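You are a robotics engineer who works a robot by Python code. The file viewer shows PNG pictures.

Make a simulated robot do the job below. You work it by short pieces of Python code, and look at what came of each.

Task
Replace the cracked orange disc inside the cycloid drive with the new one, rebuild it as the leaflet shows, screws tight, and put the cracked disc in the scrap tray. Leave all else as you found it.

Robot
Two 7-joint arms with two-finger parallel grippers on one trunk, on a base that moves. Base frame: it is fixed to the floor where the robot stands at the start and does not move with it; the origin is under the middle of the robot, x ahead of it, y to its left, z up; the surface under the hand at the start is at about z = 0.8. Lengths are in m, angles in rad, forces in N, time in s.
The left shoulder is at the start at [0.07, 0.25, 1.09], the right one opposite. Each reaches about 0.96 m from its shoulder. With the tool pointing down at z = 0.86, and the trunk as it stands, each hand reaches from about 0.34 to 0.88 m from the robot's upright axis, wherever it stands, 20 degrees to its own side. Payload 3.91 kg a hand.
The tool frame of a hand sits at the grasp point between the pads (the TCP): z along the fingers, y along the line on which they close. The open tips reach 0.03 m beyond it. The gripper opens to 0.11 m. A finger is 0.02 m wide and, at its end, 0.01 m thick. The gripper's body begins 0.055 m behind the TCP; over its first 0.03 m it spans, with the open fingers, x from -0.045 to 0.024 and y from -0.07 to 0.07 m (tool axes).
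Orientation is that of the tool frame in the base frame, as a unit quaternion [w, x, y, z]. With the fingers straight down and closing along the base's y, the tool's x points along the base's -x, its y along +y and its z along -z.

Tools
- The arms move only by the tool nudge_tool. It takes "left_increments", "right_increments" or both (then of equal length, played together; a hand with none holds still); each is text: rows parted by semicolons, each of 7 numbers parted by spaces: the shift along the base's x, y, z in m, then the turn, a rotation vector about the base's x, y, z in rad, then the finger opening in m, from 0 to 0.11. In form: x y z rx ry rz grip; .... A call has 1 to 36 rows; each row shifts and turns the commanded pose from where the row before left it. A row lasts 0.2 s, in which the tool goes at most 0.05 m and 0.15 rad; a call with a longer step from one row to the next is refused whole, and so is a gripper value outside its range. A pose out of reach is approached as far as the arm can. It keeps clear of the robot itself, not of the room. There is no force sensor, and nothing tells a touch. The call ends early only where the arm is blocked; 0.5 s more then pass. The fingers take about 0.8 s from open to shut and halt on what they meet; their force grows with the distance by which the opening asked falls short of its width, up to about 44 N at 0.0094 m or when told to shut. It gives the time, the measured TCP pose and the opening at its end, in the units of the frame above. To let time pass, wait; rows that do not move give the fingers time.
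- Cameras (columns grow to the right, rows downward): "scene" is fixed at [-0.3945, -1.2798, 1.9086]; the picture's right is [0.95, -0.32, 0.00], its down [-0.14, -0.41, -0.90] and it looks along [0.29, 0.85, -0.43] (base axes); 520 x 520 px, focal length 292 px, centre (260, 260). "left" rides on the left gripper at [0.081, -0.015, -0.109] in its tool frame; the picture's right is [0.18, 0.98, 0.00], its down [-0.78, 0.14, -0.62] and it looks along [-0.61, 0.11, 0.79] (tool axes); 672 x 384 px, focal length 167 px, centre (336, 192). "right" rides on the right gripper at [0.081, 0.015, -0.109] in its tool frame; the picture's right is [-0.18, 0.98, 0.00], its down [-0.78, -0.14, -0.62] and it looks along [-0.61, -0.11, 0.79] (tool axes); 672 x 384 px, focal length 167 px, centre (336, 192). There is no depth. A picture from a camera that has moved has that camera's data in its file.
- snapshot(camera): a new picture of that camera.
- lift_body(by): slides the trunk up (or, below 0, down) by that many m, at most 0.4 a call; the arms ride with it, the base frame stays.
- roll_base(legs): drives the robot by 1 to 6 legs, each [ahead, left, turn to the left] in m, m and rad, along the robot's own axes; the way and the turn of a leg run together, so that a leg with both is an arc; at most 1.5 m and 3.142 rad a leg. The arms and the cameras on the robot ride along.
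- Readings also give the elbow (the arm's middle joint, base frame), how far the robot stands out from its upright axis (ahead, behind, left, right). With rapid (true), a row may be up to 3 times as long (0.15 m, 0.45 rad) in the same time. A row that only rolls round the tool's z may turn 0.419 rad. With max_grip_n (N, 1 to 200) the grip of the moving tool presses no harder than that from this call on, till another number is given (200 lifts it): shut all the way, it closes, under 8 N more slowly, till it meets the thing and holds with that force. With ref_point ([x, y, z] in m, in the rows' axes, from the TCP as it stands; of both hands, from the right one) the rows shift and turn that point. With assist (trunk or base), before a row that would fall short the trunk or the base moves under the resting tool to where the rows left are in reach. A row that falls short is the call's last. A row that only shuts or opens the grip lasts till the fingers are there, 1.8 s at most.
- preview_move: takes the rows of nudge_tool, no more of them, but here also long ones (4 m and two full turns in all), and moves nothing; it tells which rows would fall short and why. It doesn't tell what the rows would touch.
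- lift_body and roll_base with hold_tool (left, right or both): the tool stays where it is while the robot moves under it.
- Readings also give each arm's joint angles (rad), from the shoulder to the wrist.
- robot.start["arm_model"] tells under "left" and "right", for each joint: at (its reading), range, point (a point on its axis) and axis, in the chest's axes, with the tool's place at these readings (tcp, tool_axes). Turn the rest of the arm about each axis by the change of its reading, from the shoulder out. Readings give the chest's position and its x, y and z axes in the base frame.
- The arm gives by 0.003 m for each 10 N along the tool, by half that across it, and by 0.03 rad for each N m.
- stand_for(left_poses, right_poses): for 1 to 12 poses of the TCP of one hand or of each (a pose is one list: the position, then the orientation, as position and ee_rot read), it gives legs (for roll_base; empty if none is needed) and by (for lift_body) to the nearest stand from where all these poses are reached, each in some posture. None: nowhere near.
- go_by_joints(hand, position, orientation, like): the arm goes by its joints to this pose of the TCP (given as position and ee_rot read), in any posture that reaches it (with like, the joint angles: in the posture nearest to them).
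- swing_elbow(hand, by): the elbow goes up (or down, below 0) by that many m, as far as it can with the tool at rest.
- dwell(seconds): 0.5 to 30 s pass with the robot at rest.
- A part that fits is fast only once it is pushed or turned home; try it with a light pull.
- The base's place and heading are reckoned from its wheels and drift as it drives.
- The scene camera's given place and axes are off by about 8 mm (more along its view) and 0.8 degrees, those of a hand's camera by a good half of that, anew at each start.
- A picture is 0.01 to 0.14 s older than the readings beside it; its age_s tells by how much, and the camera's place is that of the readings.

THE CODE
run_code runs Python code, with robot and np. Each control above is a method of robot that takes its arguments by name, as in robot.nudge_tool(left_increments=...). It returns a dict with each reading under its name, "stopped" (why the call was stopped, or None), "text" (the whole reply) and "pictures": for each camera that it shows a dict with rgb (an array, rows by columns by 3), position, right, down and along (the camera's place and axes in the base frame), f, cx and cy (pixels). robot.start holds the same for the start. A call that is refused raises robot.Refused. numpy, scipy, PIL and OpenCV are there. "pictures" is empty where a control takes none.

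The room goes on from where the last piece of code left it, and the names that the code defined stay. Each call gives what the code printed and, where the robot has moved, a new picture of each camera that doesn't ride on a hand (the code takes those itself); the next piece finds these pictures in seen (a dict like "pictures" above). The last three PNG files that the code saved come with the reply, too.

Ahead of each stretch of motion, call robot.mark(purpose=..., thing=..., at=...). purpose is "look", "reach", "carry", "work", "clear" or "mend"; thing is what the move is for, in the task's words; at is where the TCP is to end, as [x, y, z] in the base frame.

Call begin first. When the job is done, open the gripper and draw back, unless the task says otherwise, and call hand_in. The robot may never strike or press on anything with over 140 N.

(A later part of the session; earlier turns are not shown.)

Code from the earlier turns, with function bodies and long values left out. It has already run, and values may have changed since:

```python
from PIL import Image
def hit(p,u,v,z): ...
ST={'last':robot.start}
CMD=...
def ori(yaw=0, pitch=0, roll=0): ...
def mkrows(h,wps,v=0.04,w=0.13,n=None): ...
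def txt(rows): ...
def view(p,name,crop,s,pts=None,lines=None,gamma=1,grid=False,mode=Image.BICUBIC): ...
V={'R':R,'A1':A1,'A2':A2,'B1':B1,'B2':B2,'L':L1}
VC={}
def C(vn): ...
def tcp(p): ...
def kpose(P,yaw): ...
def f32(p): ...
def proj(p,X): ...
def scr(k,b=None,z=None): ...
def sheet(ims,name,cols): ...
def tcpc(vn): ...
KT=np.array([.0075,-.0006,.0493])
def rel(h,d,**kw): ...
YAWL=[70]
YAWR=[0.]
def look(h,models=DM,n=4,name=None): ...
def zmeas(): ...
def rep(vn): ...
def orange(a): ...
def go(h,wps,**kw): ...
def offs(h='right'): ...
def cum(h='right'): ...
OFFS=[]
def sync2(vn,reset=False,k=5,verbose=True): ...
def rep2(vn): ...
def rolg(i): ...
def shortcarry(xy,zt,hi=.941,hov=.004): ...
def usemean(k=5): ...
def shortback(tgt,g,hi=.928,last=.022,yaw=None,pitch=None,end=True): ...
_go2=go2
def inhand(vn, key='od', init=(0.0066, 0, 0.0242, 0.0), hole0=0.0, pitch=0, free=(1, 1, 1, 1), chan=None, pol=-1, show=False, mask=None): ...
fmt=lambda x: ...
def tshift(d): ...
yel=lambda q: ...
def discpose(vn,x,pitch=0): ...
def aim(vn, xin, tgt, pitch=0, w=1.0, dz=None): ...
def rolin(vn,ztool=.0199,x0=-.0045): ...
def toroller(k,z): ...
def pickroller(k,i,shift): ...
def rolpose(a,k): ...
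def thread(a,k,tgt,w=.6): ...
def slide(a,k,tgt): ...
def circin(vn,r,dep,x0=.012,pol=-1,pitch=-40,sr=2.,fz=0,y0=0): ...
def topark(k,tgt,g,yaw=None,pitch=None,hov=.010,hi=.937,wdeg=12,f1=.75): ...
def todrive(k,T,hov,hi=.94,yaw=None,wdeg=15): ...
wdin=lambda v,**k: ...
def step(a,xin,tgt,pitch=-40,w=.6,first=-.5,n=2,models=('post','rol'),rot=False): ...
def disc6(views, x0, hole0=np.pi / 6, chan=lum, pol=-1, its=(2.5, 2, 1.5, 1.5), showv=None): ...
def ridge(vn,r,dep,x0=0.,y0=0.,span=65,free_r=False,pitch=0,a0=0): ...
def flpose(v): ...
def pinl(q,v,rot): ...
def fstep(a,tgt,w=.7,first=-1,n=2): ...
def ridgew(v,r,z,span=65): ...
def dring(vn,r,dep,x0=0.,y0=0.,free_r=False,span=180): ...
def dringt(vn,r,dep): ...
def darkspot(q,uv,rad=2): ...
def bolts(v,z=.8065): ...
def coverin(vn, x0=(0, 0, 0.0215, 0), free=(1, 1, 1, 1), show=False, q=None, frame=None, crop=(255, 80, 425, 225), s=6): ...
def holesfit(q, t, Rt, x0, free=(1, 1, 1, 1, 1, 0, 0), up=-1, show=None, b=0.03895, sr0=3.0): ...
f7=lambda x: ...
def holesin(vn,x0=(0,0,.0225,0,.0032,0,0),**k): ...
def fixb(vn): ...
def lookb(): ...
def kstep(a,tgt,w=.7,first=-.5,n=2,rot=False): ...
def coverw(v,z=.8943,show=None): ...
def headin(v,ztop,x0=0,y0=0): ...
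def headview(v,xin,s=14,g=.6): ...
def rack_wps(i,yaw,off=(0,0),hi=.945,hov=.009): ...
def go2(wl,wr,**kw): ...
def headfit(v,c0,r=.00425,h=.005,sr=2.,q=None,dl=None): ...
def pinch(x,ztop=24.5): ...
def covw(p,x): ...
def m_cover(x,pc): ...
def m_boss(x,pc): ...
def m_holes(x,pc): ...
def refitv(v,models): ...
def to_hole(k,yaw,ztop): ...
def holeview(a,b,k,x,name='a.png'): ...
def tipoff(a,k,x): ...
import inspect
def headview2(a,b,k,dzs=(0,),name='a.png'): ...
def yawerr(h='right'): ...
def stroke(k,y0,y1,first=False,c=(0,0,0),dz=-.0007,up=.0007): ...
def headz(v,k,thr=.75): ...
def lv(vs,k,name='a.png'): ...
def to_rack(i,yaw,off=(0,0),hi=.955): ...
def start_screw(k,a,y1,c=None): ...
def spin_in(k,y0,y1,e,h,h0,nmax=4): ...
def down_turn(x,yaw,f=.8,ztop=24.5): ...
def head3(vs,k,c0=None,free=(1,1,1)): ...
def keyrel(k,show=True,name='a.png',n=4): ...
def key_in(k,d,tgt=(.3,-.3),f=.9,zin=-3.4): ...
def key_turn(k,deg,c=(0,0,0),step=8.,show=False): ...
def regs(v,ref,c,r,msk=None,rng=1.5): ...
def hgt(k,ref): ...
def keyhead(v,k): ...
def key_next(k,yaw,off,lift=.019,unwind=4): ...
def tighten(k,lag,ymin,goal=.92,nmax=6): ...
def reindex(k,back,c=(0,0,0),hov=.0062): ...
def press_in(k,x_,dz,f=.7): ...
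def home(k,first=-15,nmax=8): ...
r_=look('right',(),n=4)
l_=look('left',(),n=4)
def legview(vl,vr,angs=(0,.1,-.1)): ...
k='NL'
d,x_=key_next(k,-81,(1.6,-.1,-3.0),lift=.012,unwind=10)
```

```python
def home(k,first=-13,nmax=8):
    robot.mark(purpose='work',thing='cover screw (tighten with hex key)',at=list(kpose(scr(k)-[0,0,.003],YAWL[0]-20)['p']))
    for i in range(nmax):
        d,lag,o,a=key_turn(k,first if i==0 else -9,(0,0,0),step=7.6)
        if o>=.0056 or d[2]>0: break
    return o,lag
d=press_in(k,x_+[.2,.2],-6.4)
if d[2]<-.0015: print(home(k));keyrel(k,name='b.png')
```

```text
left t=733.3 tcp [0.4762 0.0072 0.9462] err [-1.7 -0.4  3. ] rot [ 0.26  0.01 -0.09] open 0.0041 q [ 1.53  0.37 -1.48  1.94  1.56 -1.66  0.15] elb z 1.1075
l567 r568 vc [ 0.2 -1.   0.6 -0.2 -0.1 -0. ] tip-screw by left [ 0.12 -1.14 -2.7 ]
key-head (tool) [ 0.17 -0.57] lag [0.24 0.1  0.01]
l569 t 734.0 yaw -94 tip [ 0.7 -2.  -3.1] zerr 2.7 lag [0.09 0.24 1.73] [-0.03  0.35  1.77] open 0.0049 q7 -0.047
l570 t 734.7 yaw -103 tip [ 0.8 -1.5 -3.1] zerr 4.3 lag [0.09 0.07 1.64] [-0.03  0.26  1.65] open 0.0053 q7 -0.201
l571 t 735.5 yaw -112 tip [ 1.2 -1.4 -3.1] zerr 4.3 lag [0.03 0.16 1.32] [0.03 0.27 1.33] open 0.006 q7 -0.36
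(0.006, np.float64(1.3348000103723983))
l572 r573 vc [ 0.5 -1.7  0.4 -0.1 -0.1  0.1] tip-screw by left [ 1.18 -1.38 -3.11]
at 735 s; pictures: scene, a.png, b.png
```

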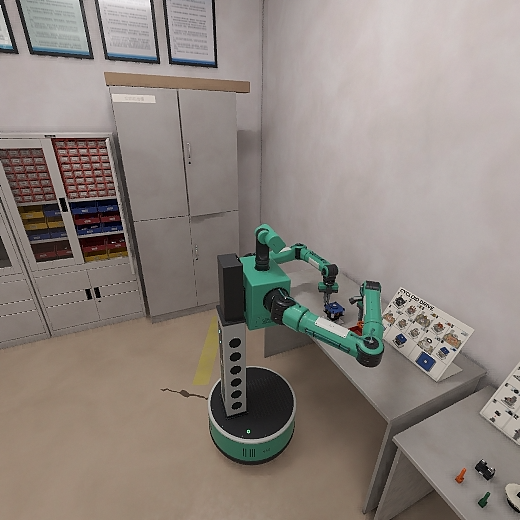

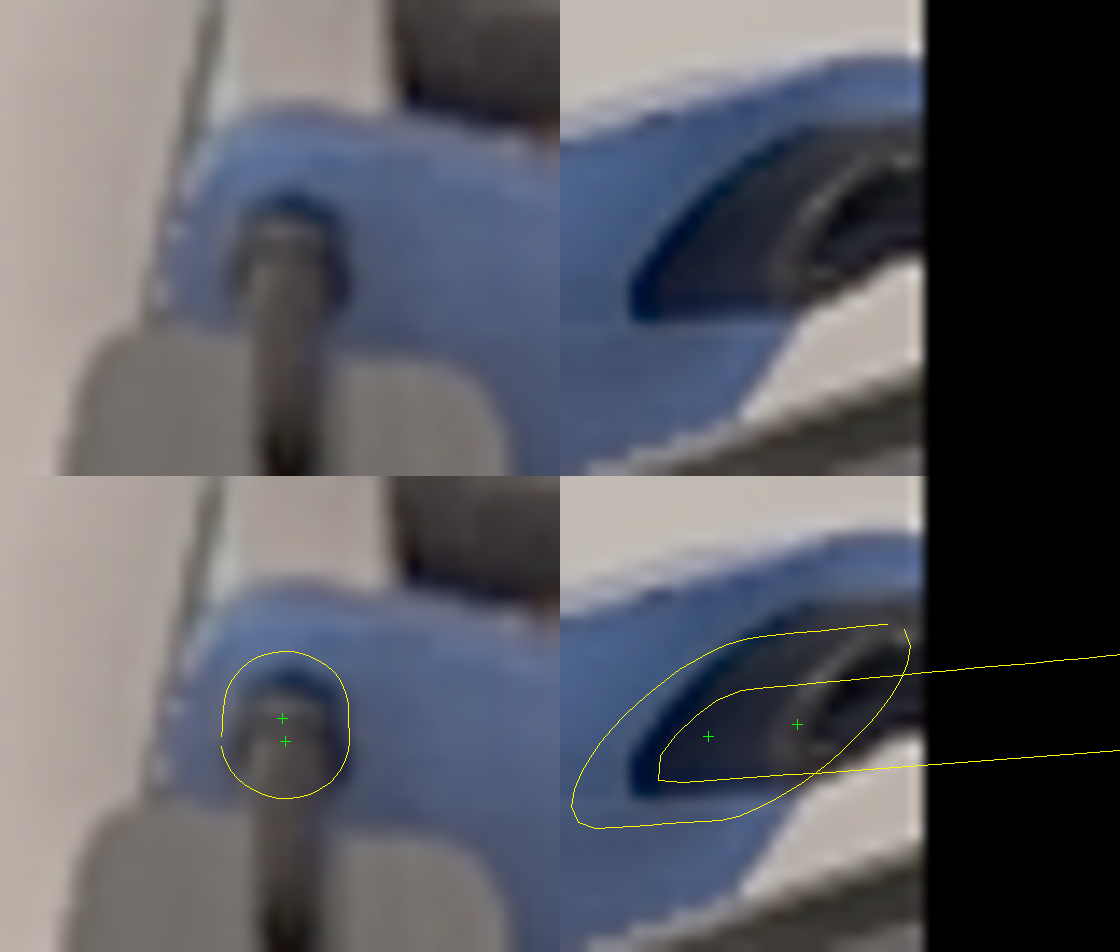

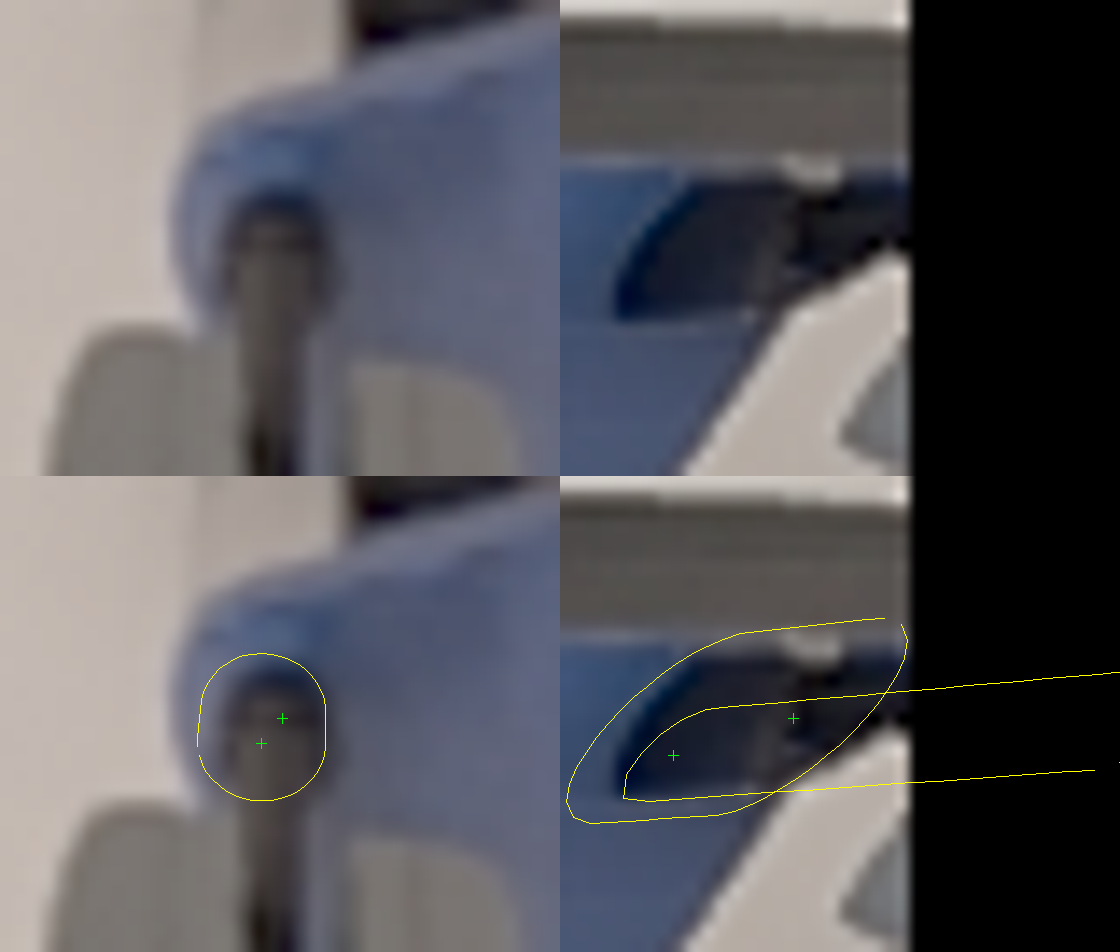

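```python
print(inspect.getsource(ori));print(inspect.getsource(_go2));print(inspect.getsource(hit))
q=C('r554');rgb=f32(q) if False else np.array(V['r554']['rgb'],float)
Image.fromarray(np.array(view(q,None,(295,60,435,180),8,gamma=.8))).save('a.png')
for nm,uv in dict(a=(306.5,110),b=(421,76),c=(421,158)).items(): print(nm,hit(q,np.array(uv),.83) if True else 0)
```

```text
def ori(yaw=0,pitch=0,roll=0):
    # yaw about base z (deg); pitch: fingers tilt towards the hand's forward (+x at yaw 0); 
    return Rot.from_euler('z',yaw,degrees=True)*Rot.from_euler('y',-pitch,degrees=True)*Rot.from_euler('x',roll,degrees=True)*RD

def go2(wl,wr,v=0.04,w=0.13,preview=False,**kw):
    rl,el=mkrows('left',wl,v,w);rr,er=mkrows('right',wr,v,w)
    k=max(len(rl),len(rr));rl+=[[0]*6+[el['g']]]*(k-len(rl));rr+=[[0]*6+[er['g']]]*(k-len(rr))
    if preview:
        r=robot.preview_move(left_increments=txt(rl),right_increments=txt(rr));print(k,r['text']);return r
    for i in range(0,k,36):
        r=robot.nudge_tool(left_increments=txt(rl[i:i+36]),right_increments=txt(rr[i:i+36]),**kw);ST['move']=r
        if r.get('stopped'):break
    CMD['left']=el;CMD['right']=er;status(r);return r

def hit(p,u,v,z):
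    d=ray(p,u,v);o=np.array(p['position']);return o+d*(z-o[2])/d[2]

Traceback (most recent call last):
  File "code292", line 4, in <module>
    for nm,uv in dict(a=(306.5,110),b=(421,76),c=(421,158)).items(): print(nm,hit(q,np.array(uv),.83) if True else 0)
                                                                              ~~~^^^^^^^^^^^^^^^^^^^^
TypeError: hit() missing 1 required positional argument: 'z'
at 735 s; pictures: a.png
```

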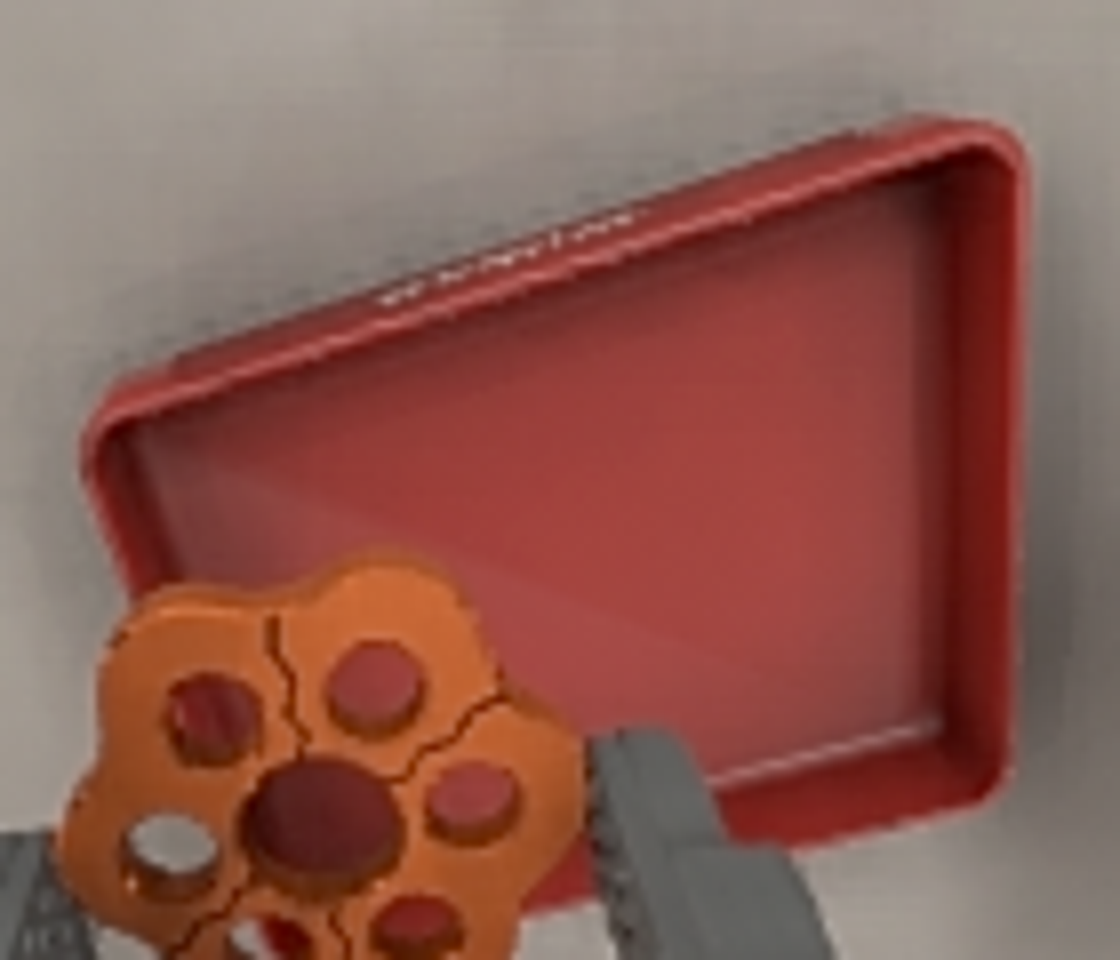

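```python
q=C('r554')
fl=[(135,440),(945,180),(945,735)];rim=[(75,420),(1025,105),(1012,800)]
for u,v in fl: print('floor',hit(q,295+u/8,60+v/8,.803))
for u,v in rim: print('rim',hit(q,295+u/8,60+v/8,.825))
A_,B_,C_=[hit(q,295+u/8,60+v/8,.803) for u,v in fl];TC=(A_+C_)/2;print('centre',TC,np.linalg.norm(B_-A_),np.linalg.norm(C_-B_),np.degrees(np.arctan2(*(C_-B_)[1::-1])))
print(CMD['right'],ST['right'][0],tcpc('r554')[0],cum()+np.mean(OFFS[-6:],0))
```

```text
floor [ 0.5032 -0.3264  0.803 ]
floor [ 0.4871 -0.1659  0.803 ]
floor [ 0.6015 -0.1552  0.803 ]
rim [ 0.4931 -0.3328  0.825 ]
rim [ 0.4753 -0.1618  0.825 ]
rim [ 0.6087 -0.1476  0.825 ]
centre [ 0.5524 -0.2408  0.803 ] 0.16126334962948996 0.11487190565110672 5.342459861338656
{'p': array([ 0.52 , -0.285,  0.99 ]), 'R': Rotation.from_matrix(array([[-1.,  0.,  0.],
                            [ 0.,  1.,  0.],
                            [ 0.,  0., -1.]])), 'g': 0.056} [ 0.5203 -0.2875  0.9902] [ 0.5202 -0.2886  0.9886] [ 0.52  -0.285  0.99 ]
at 735 s; pictures: none, as the robot has not moved
```

```python
BEND=np.array([.60,.055,.99]);KB=np.array([.0058,-.0006,.0168]);RLH=ori(0,0,-45);RRH=ori(0,0,45);KR=np.array([.0824,0,.0262])
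PLH=BEND-RLH.apply(KB);PRH=BEND-RRH.apply(KR);print(PLH,PRH)
P=CMD['left']['p']+CMD['left']['R'].apply(KT);y0=YAWL[0]+10
wl=[dict(**kpose(P+[0,0,.001],y0),n=2),dict(**kpose(P+[0,0,.012],y0),n=2)];p1=wl[-1]['p'];n=8
for j in range(1,n+1):
    f=j/n;s=f*f*(3-2*f);p=p1+(PLH-p1)*np.array([s,s,min(1,f*1.8)]);wl.append(dict(p=p,R=ori(y0*(1-f),0,-45*np.clip((f-.25)/.75,0,1)),n=1))
TT=np.r_[TC[:2]+[.0065,.002],.8445];p0=CMD['right']['p'].copy()
wr=[dict(n=4)]+[dict(p=p0+(TT+[0,0,.014]-p0)*np.array([min(1,f*1.6),min(1,f*1.6),f]),R=ori(5*f),n=1) for f in np.arange(1,7)/6]+[dict(p=TT,n=2)]
go2(wl,wr,preview=True)
robot.mark(purpose='carry',thing='cracked orange disc (and hex key)',at=list(np.r_[TT[:2],.834]))
go2(wl,wr,rapid=True);YAWL[0]=0;YAWR[0]=5
a=look('right',(),n=4);print(inhand(a,init=(.006,0,.025,0)),zmeas(),ST['move']['left_elbow'],ST['move']['right_elbow']);b=look('left',(),n=4)
sheet([np.clip(V[v]['rgb'],0,255).astype('uint8') for v in(a,b)],'a.png',2)
```

```text
[0.6058 0.0673 1.0015] [0.6824 0.0365 1.0085]
12 every row is in reach
left t=739.0 p [0.6028 0.0655 1.0039] err mm [-3.  -1.8  2.4] rot err deg [0.18 0.09 0.21] open 0.0041 q [ 1.326  0.688 -1.192  1.73   1.85  -1.157  0.949]
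right t=739.0 p [ 0.559  -0.2407  0.841 ] err mm [ 0.1 -1.9 -3.5] rot err deg [-0.11 -0.    0.04] open 0.0606 q [ 1.244  0.852 -1.386  1.861 -1.798  1.569 -2.239]
[0.0066 0.     0.0245 0.0026 0.0001] 0.8417488676664933 [0.3819, 0.4879, 1.0511] [0.3336, -0.5356, 1.0384]
at 739 s; pictures: scene, a.png
```

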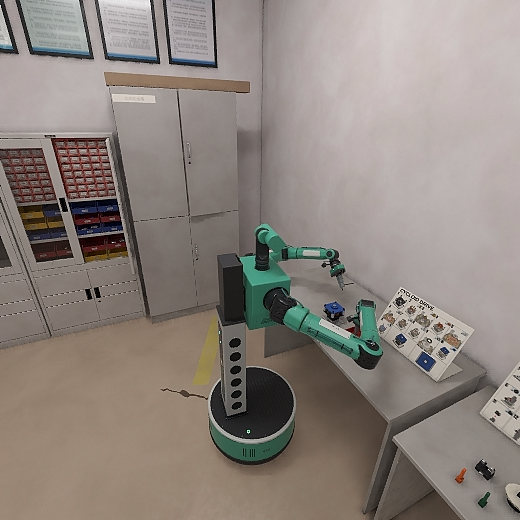

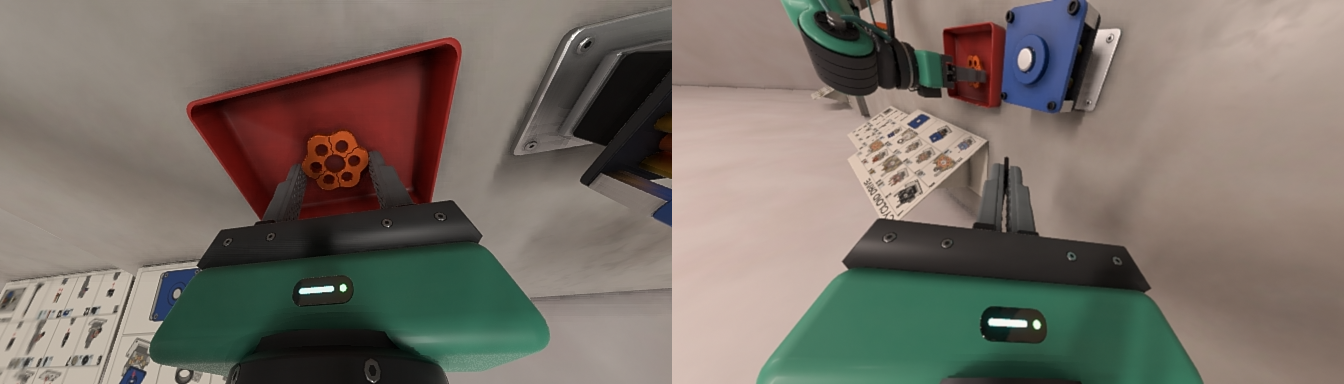

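```python
qa=C(a)
ims=[]
for z in(.801,.803,.806):
    pass
ls=[]
for z in(.8003,.804):
    A_,B_,C_=[hit(q,295+u/8,60+v/8,z) for u,v in fl];ls.append(proj(qa,np.array([A_,B_,C_])))
sheet([np.array(view(qa,None,(180,25,480,230),4,gamma=.7,lines=l)) for l in(None,ls)],'a.png',1)
```

```text
at 739 s; pictures: a.png
```

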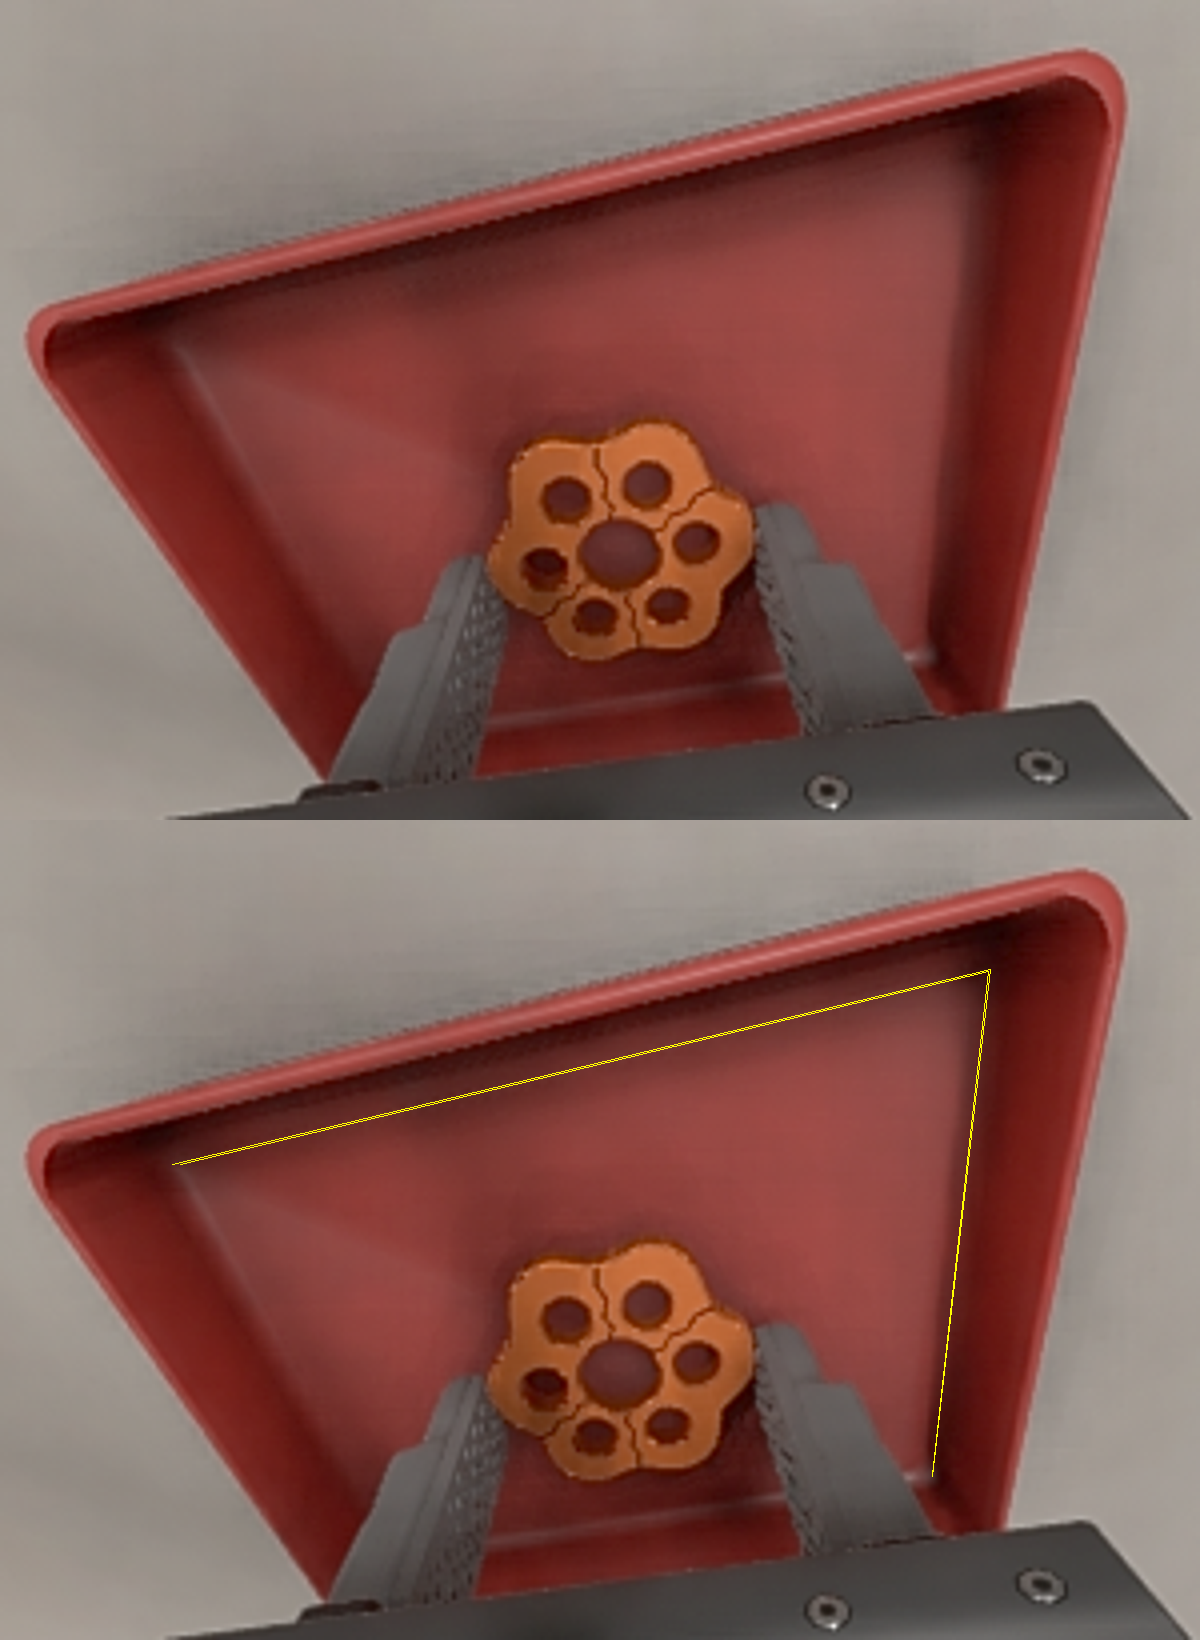

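```python
z0=zmeas();go('right',[rel('right',[0,0,-8.0],n=2),dict(n=1)]);a=look('right',(),n=4);x1=inhand(a,init=(.006,0,.025,0));print(z0,zmeas(),x1)
robot.mark(purpose='clear',thing='cracked orange disc',at=list(CMD['right']['p']+[0,0,.05]))
go('right',[dict(g=.072,n=1)]);b=look('right',(),n=4);print(inhand(b,init=(.006,0,.025,0)),zmeas())
sheet([np.array(view(V[v],None,(270,100,410,215),5,gamma=.8)) for v in(a,b)],'a.png',2)
```

```text
right t=739.7 tcp [ 0.5588 -0.2402  0.8364] err [-0.1 -1.4 -0.1] rot [-0.06  0.   -0.03] open 0.0606 q [ 1.24  0.85 -1.39  1.86 -1.8   1.56 -2.24] elb z 1.0384
0.8417488676664933 0.8364025796835288 [0.0066 0.0001 0.0245 0.0033 0.0001]
right t=740.4 tcp [ 0.5598 -0.24    0.8335] err [ 0.9 -1.2 -3. ] rot [-0.07 -0.04 -0.06] open 0.0713 q [ 1.23  0.85 -1.39  1.86 -1.81  1.56 -2.24] elb z 1.0384
[0.006  0.0005 0.0224 0.0043 0.    ] 0.8336804642324442
at 740 s; pictures: scene, a.png
```

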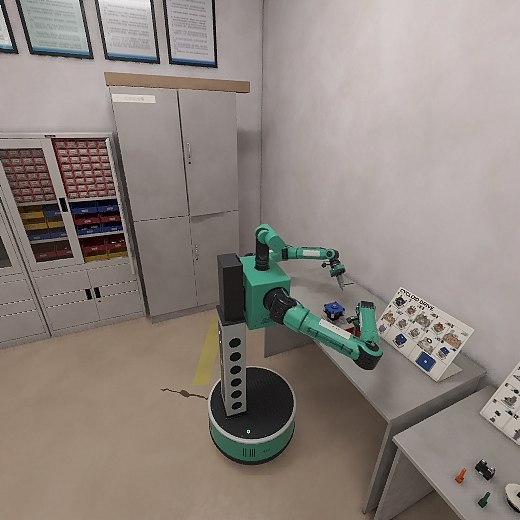

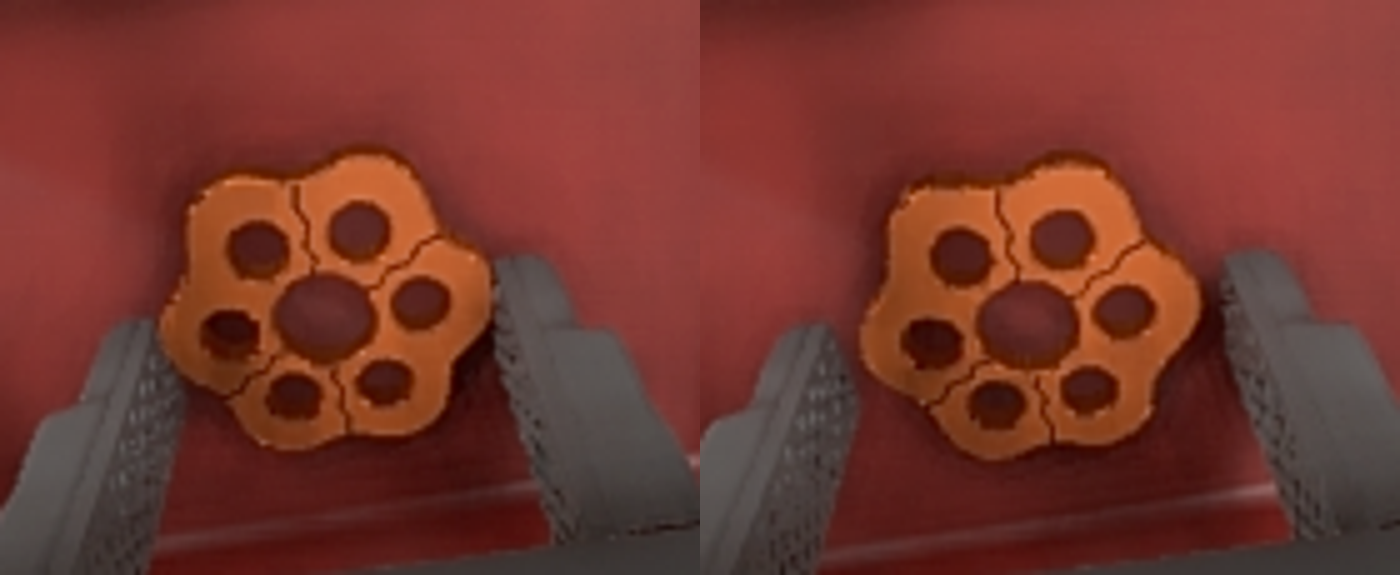

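```python
tl,Rl=tcp(V[look('left',(),n=1)]);bend=tl+Rl.apply(KB);print('bend by readings',bend)
RO=np.array([0,.002,.002])   # command minus reading of the right hand
GR=bend-RRH.apply(KR)+RO;PRE=GR-RRH.apply([0,0,.035]);p0=CMD['right']['p'].copy()
pts=np.array([p0+[0,0,.03],[.565,-.23,.93],[.61,-.14,1.02],PRE-RRH.apply([0,0,.03])]);s=np.r_[0,np.cumsum(np.linalg.norm(np.diff(pts,axis=0),axis=1))];n=9
wp=[dict(p=pts[0],n=1)]
for j in range(1,n+1):
    f=j/n;g_=np.clip((f-.15)/.85,0,1);wp.append(dict(p=np.array([np.interp(f*s[-1],s,pts[:,i]) for i in range(3)]),R=ori(5*(1-f),0,45*g_),g=.03,n=1))
wp.append(dict(p=PRE,n=2))
rows,_=mkrows('right',wp+[dict(p=GR,n=1)]);t_=robot.preview_move(right_increments=txt(rows))['text'];print(t_);assert t_.startswith('every')
robot.mark(purpose='reach',thing='hex key',at=list(GR-RO))
go('right',wp);YAWR[0]=0
a=look('right',(),n=6);b=look('left',(),n=6)
def keyline(vl):
    t,Rt=tcp(V[vl]);return t+Rt.apply(np.array([[KB[0],KB[1],.0488],KB,[KB[0]-.092,KB[1],.0155]]))
def fing(vr):
    t,Rt=tcp(V[vr]);o=V[vr]['read']['right_opening'];return [t+Rt.apply([[sx*.01,sy*o/2,z] for sx,z in((1,0),(1,.03),(-1,.03),(-1,0))]) for sy in(1,-1)]
def hov(a,b):
    qa,qb=C(a),C(b)
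    sheet([np.array(view(qa,None,(280,60,420,210),6,gamma=.8,lines=[proj(qa,keyline(b))]+[proj(qa,f) for f in fing(a)])),np.array(view(qb,None,(250,120,390,270),6,gamma=.8,lines=[proj(qb,keyline(b))]+[proj(qb,f) for f in fing(a)]))],'a.png',2)
hov(a,b);print(ST['move']['right_elbow'])
```

```text
bend by readings [0.5968 0.0542 0.9909]
every row is in reach
right t=743.6 tcp [0.6812 0.0113 1.0332] err [ 2.1 -1.6 -3. ] rot [ 0.04  0.01 -0.05] open 0.0304 q [ 1.34  0.37 -1.04  1.37 -1.41  1.32 -2.22] elb z 1.04
[0.4434, -0.3808, 1.04]
at 744 s; pictures: scene, a.png
```

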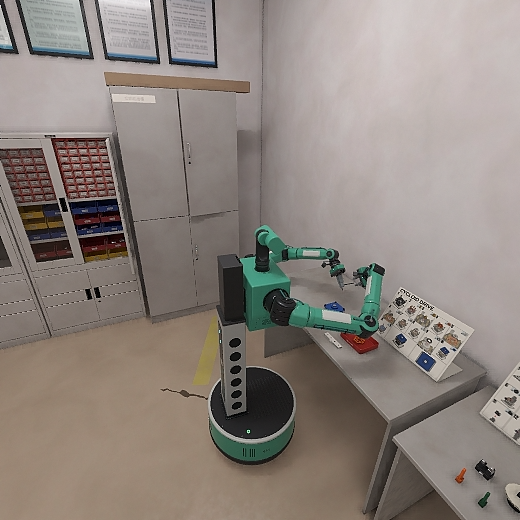

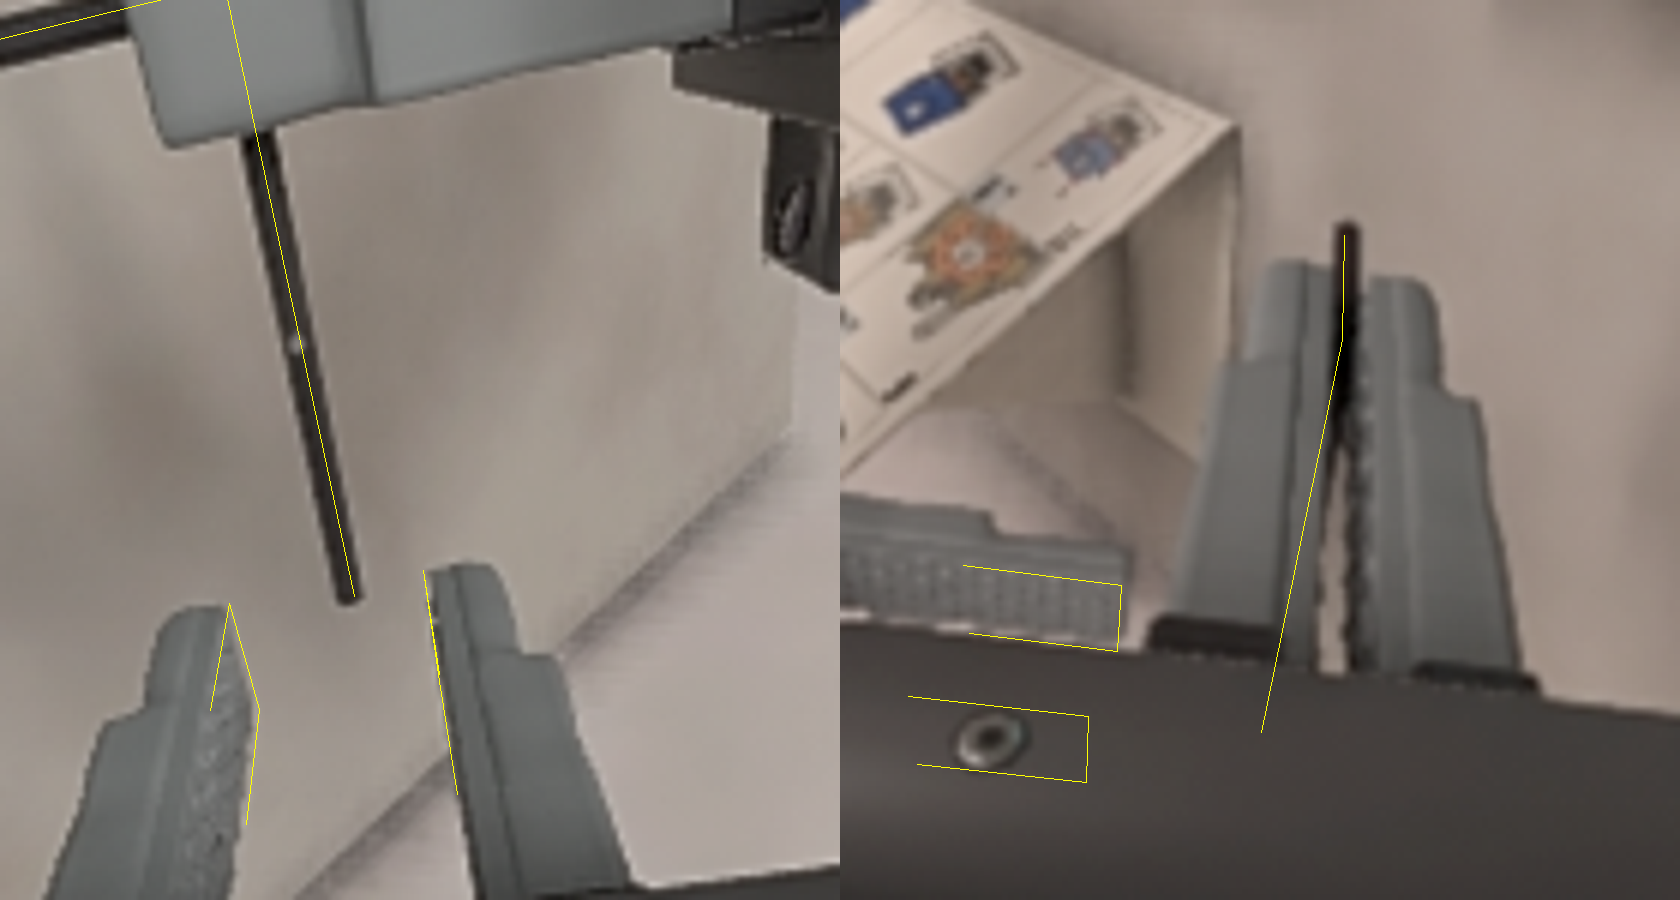

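```python
def keyinR(a,b):
    t,Rt=tcp(V[a]);return Rt.inv().apply(keyline(b)-t)
kk=keyinR(a,b);print(kk*1e3)
end=kk[2]+(kk[1]-kk[2])*.1+[0,-.001,-.0012];mv=np.array([kk[1][0]-.0824,end[1],end[2]-.0262]);print('move (tool)',mv*1e3)
go('right',[dict(p=CMD['right']['p']+RRH.apply(mv*[1,1,.7]),n=2,g=.016),dict(p=CMD['right']['p']+RRH.apply(mv),n=2)])
a=look('right',(),n=6);b=look('left',(),n=6);print(keyinR(a,b)*1e3);hov(a,b)
```

```text
[[ 83.8475 -31.7022  60.7893]
 [ 83.916    0.2977  60.742 ]
 [ -8.0808   1.7949  60.9622]]
move (tool) [ 1.516   0.6452 33.5401]
right t=744.8 tcp [0.6797 0.0355 1.0117] err [ 2.1 -1.6 -1.3] rot [0.04 0.14 0.12] open 0.0162 q [ 1.33  0.33 -1.06  1.36 -1.44  1.29 -2.22] elb z 1.028
[[ 82.1678 -33.5862  28.7369]
 [ 82.22    -1.5863  28.6911]
 [ -9.7776  -0.1362  28.5661]]
at 745 s; pictures: scene, a.png
```

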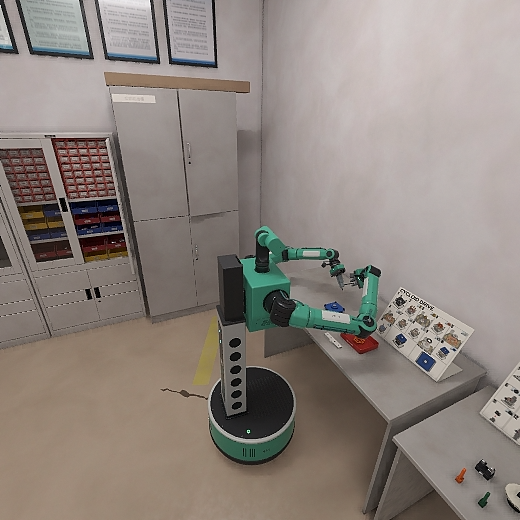

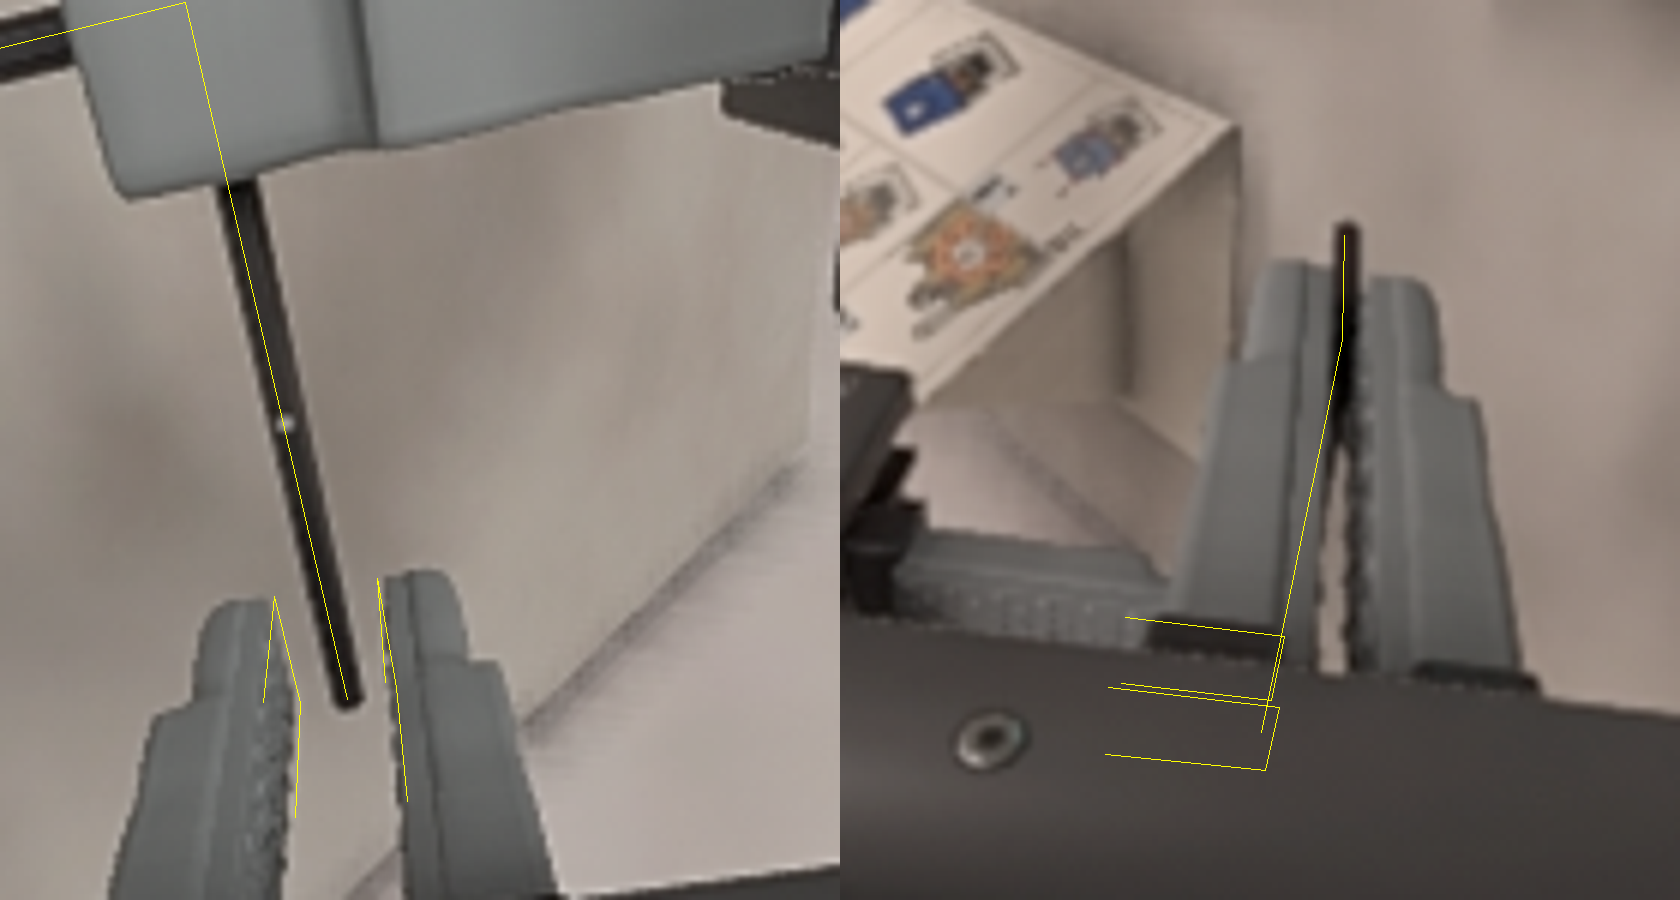

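```python
for v in('K0','H1','H2','H5','H6','H9','H10'): print(v,V[v].get('hand',None),V[v]['read']['t'],np.round(V[v]['position'],3),V[v]['read']['right_opening'],V[v]['read']['left_opening'])
sheet([np.array(view(V[v],None,(250,50,400,200),5,gamma=.8)) for v in('H2','H6','H10',a)],'a.png',4)
```

```text
K0 None 10.9 [0.696 0.08  0.94 ] 0.0209 0.1098
H1 None 18.4 [0.543 0.103 1.12 ] 0.0041 0.0305
H2 None 18.4 [ 0.617 -0.029  0.974] 0.0041 0.0305
H5 None 21.3 [0.541 0.099 1.078] 0.0041 0.0247
H6 None 21.3 [ 0.618 -0.029  0.974] 0.0041 0.0247
H9 None 23.9 [ 0.618 -0.028  0.974] 0.03 0.0043
H10 None 23.9 [0.545 0.101 1.076] 0.03 0.0043
at 745 s; pictures: none, as the robot has not moved
```

View /workdir/runs/start0/a.png

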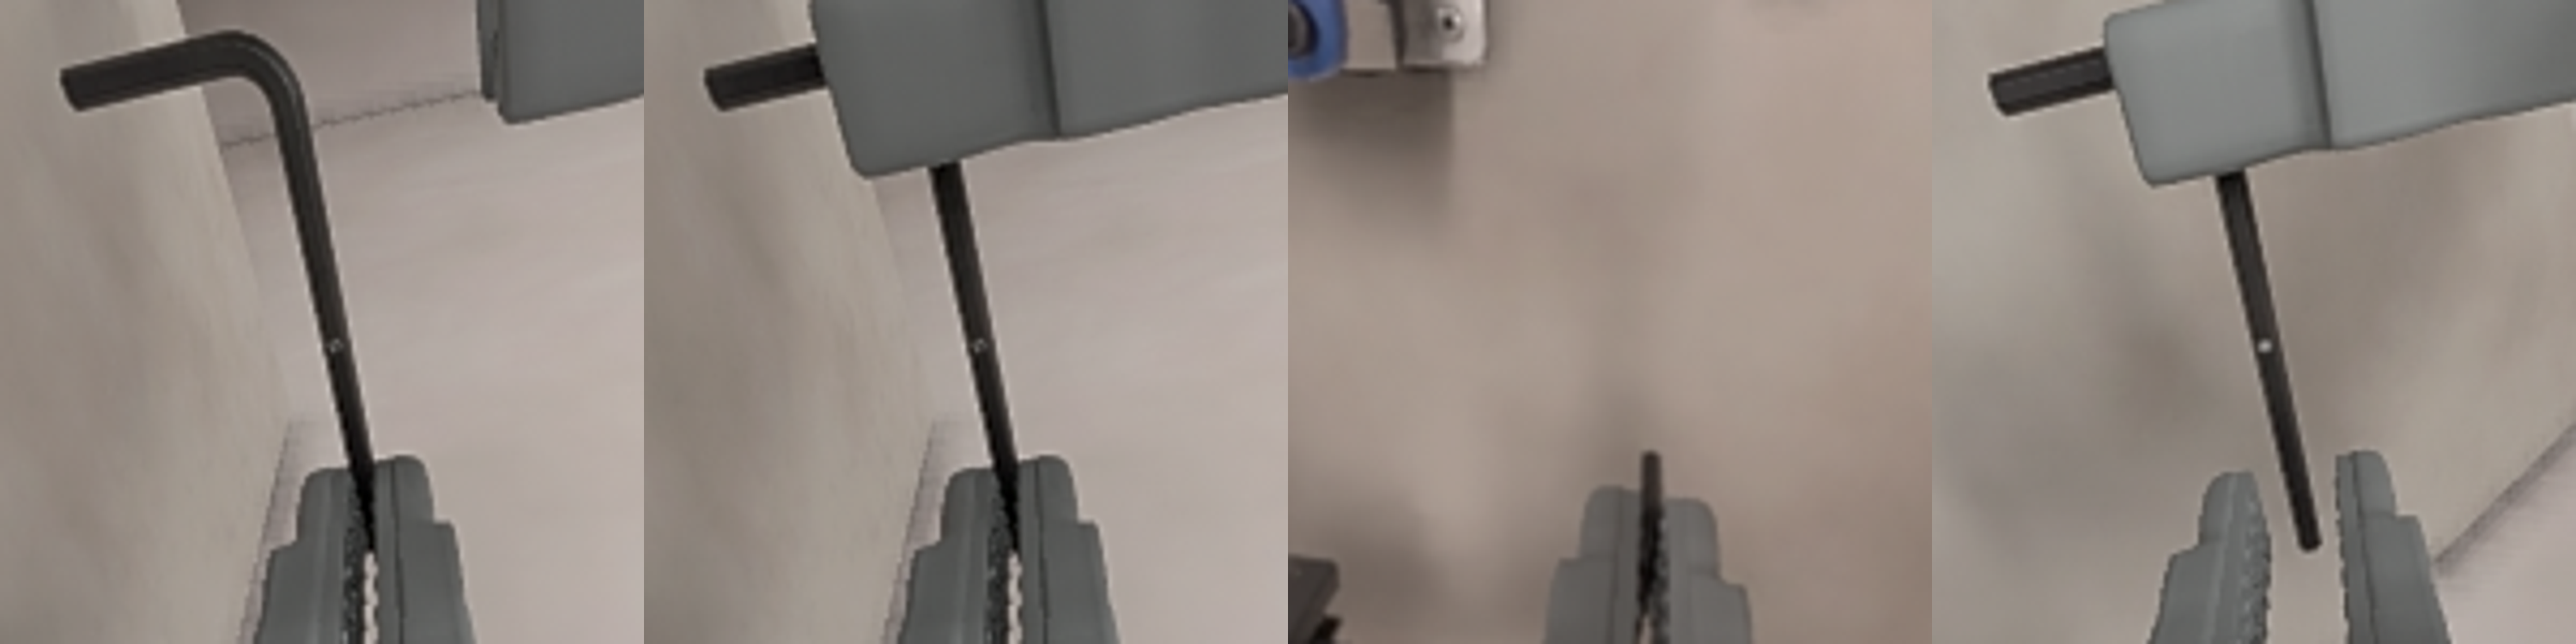

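```python
go('right',[dict(p=CMD['right']['p']+RRH.apply([0,0,.0012]),n=1),dict(g=0,n=1),dict(n=1)])
a=look('right',(),n=4);b=look('left',(),n=4);print(keyinR(a,b)*1e3,ST['move']['right_opening'],ST['move']['left_opening'])
sheet([np.array(view(V[v],None,(250,50,400,200),5,gamma=.8)) for v in('H6',a)],'a.png',2)
```

```text
right t=745.7 tcp [0.6803 0.037  1.0099] err [ 2.6 -0.9 -2.2] rot [-0.05  0.06  0.3 ] open 0.0042 q [ 1.33  0.33 -1.06  1.36 -1.44  1.29 -2.22] elb z 1.0273
[[ 82.4915 -31.8458  26.4589]
 [ 82.2692   0.1532  26.3349]
 [ -9.7373   0.813   26.0679]] 0.0042 0.0041
at 746 s; pictures: scene, a.png
```

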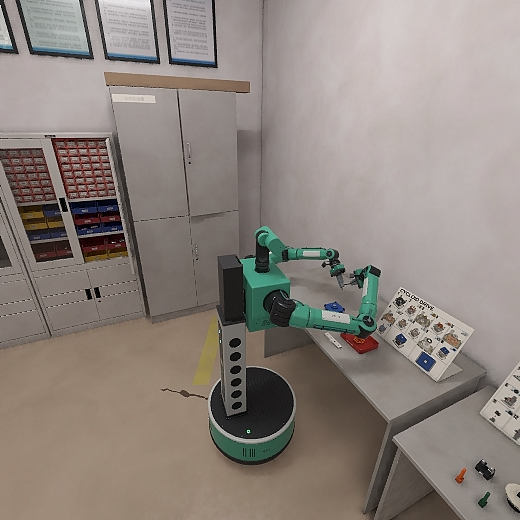

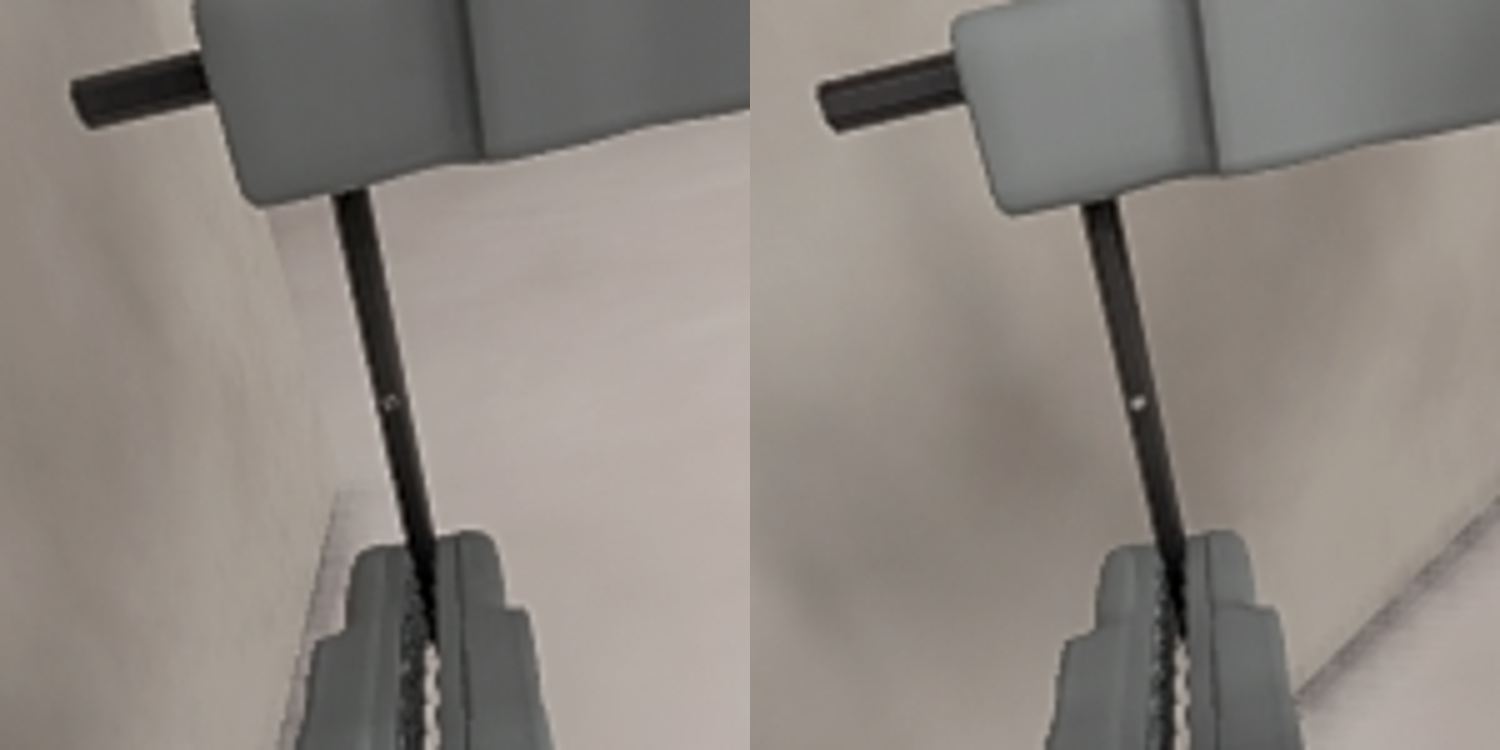

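```python
robot.mark(purpose='clear',thing='hex key',at=[.58,.27,1.05])
go('left',[dict(g=.03,n=1)],quiet=True);a=look('right',(),n=2);assert .0035<ST['move']['right_opening']<.005
pl=CMD['left']['p'].copy();b1=pl-RLH.apply([0,0,.05]);LEND=np.array([.58,.27,1.06])
wl=[dict(p=b1,n=2)]+[dict(p=b1+(LEND-b1)*j/7,R=ori(0,0,-45*(1-j/7)),g=.08,n=1) for j in range(1,8)]
p0=CMD['right']['p'].copy();KP=np.array([.7735,.0534,.830])+[-.0015,.001,.002];top=KP+[0,0,.04]
wr=[dict(n=2)]+[dict(p=p0+(top-p0)*np.array([min(1,f*1.3),min(1,f*1.3),f**1.4]),R=ori(-6.8*f,0,45*(1-f)),n=1) for f in np.arange(1,8)/7]+[dict(p=KP+[0,0,.011],n=2)]
go2(wl,wr,preview=True)
robot.mark(purpose='carry',thing='hex key',at=[.7735,.0534,.830])
go2(wl,wr);YAWR[0]=-6.8
a=look('right',(),n=4);b=look('left',(),n=4);print(zmeas(),tcp(V['K0'])[0],ST['move']['right_elbow'])
sheet([np.array(view(V[v],None,(250,50,400,200),5,gamma=.8)) for v in('H2',a)],'a.png',2)
```

```text
11 every row is in reach
left t=749.6 p [0.5776 0.2704 1.063 ] err mm [-2.4  0.4  3. ] rot err deg [0.   0.11 0.11] open 0.0798 q [ 1.712  0.857 -1.361  1.749  1.723 -1.862  0.925]
right t=749.6 p [0.7758 0.0542 0.8391] err mm [ 3.8 -0.2 -3.9] rot err deg [-0.11  0.12  0.15] open 0.0042 q [ 1.457 -0.26  -1.475  0.304 -1.724  1.503 -2.461]
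0.8397047322593723 [0.7752 0.0549 0.8309] [0.4489, -0.1308, 1.0604]
at 750 s; pictures: scene, a.png
```

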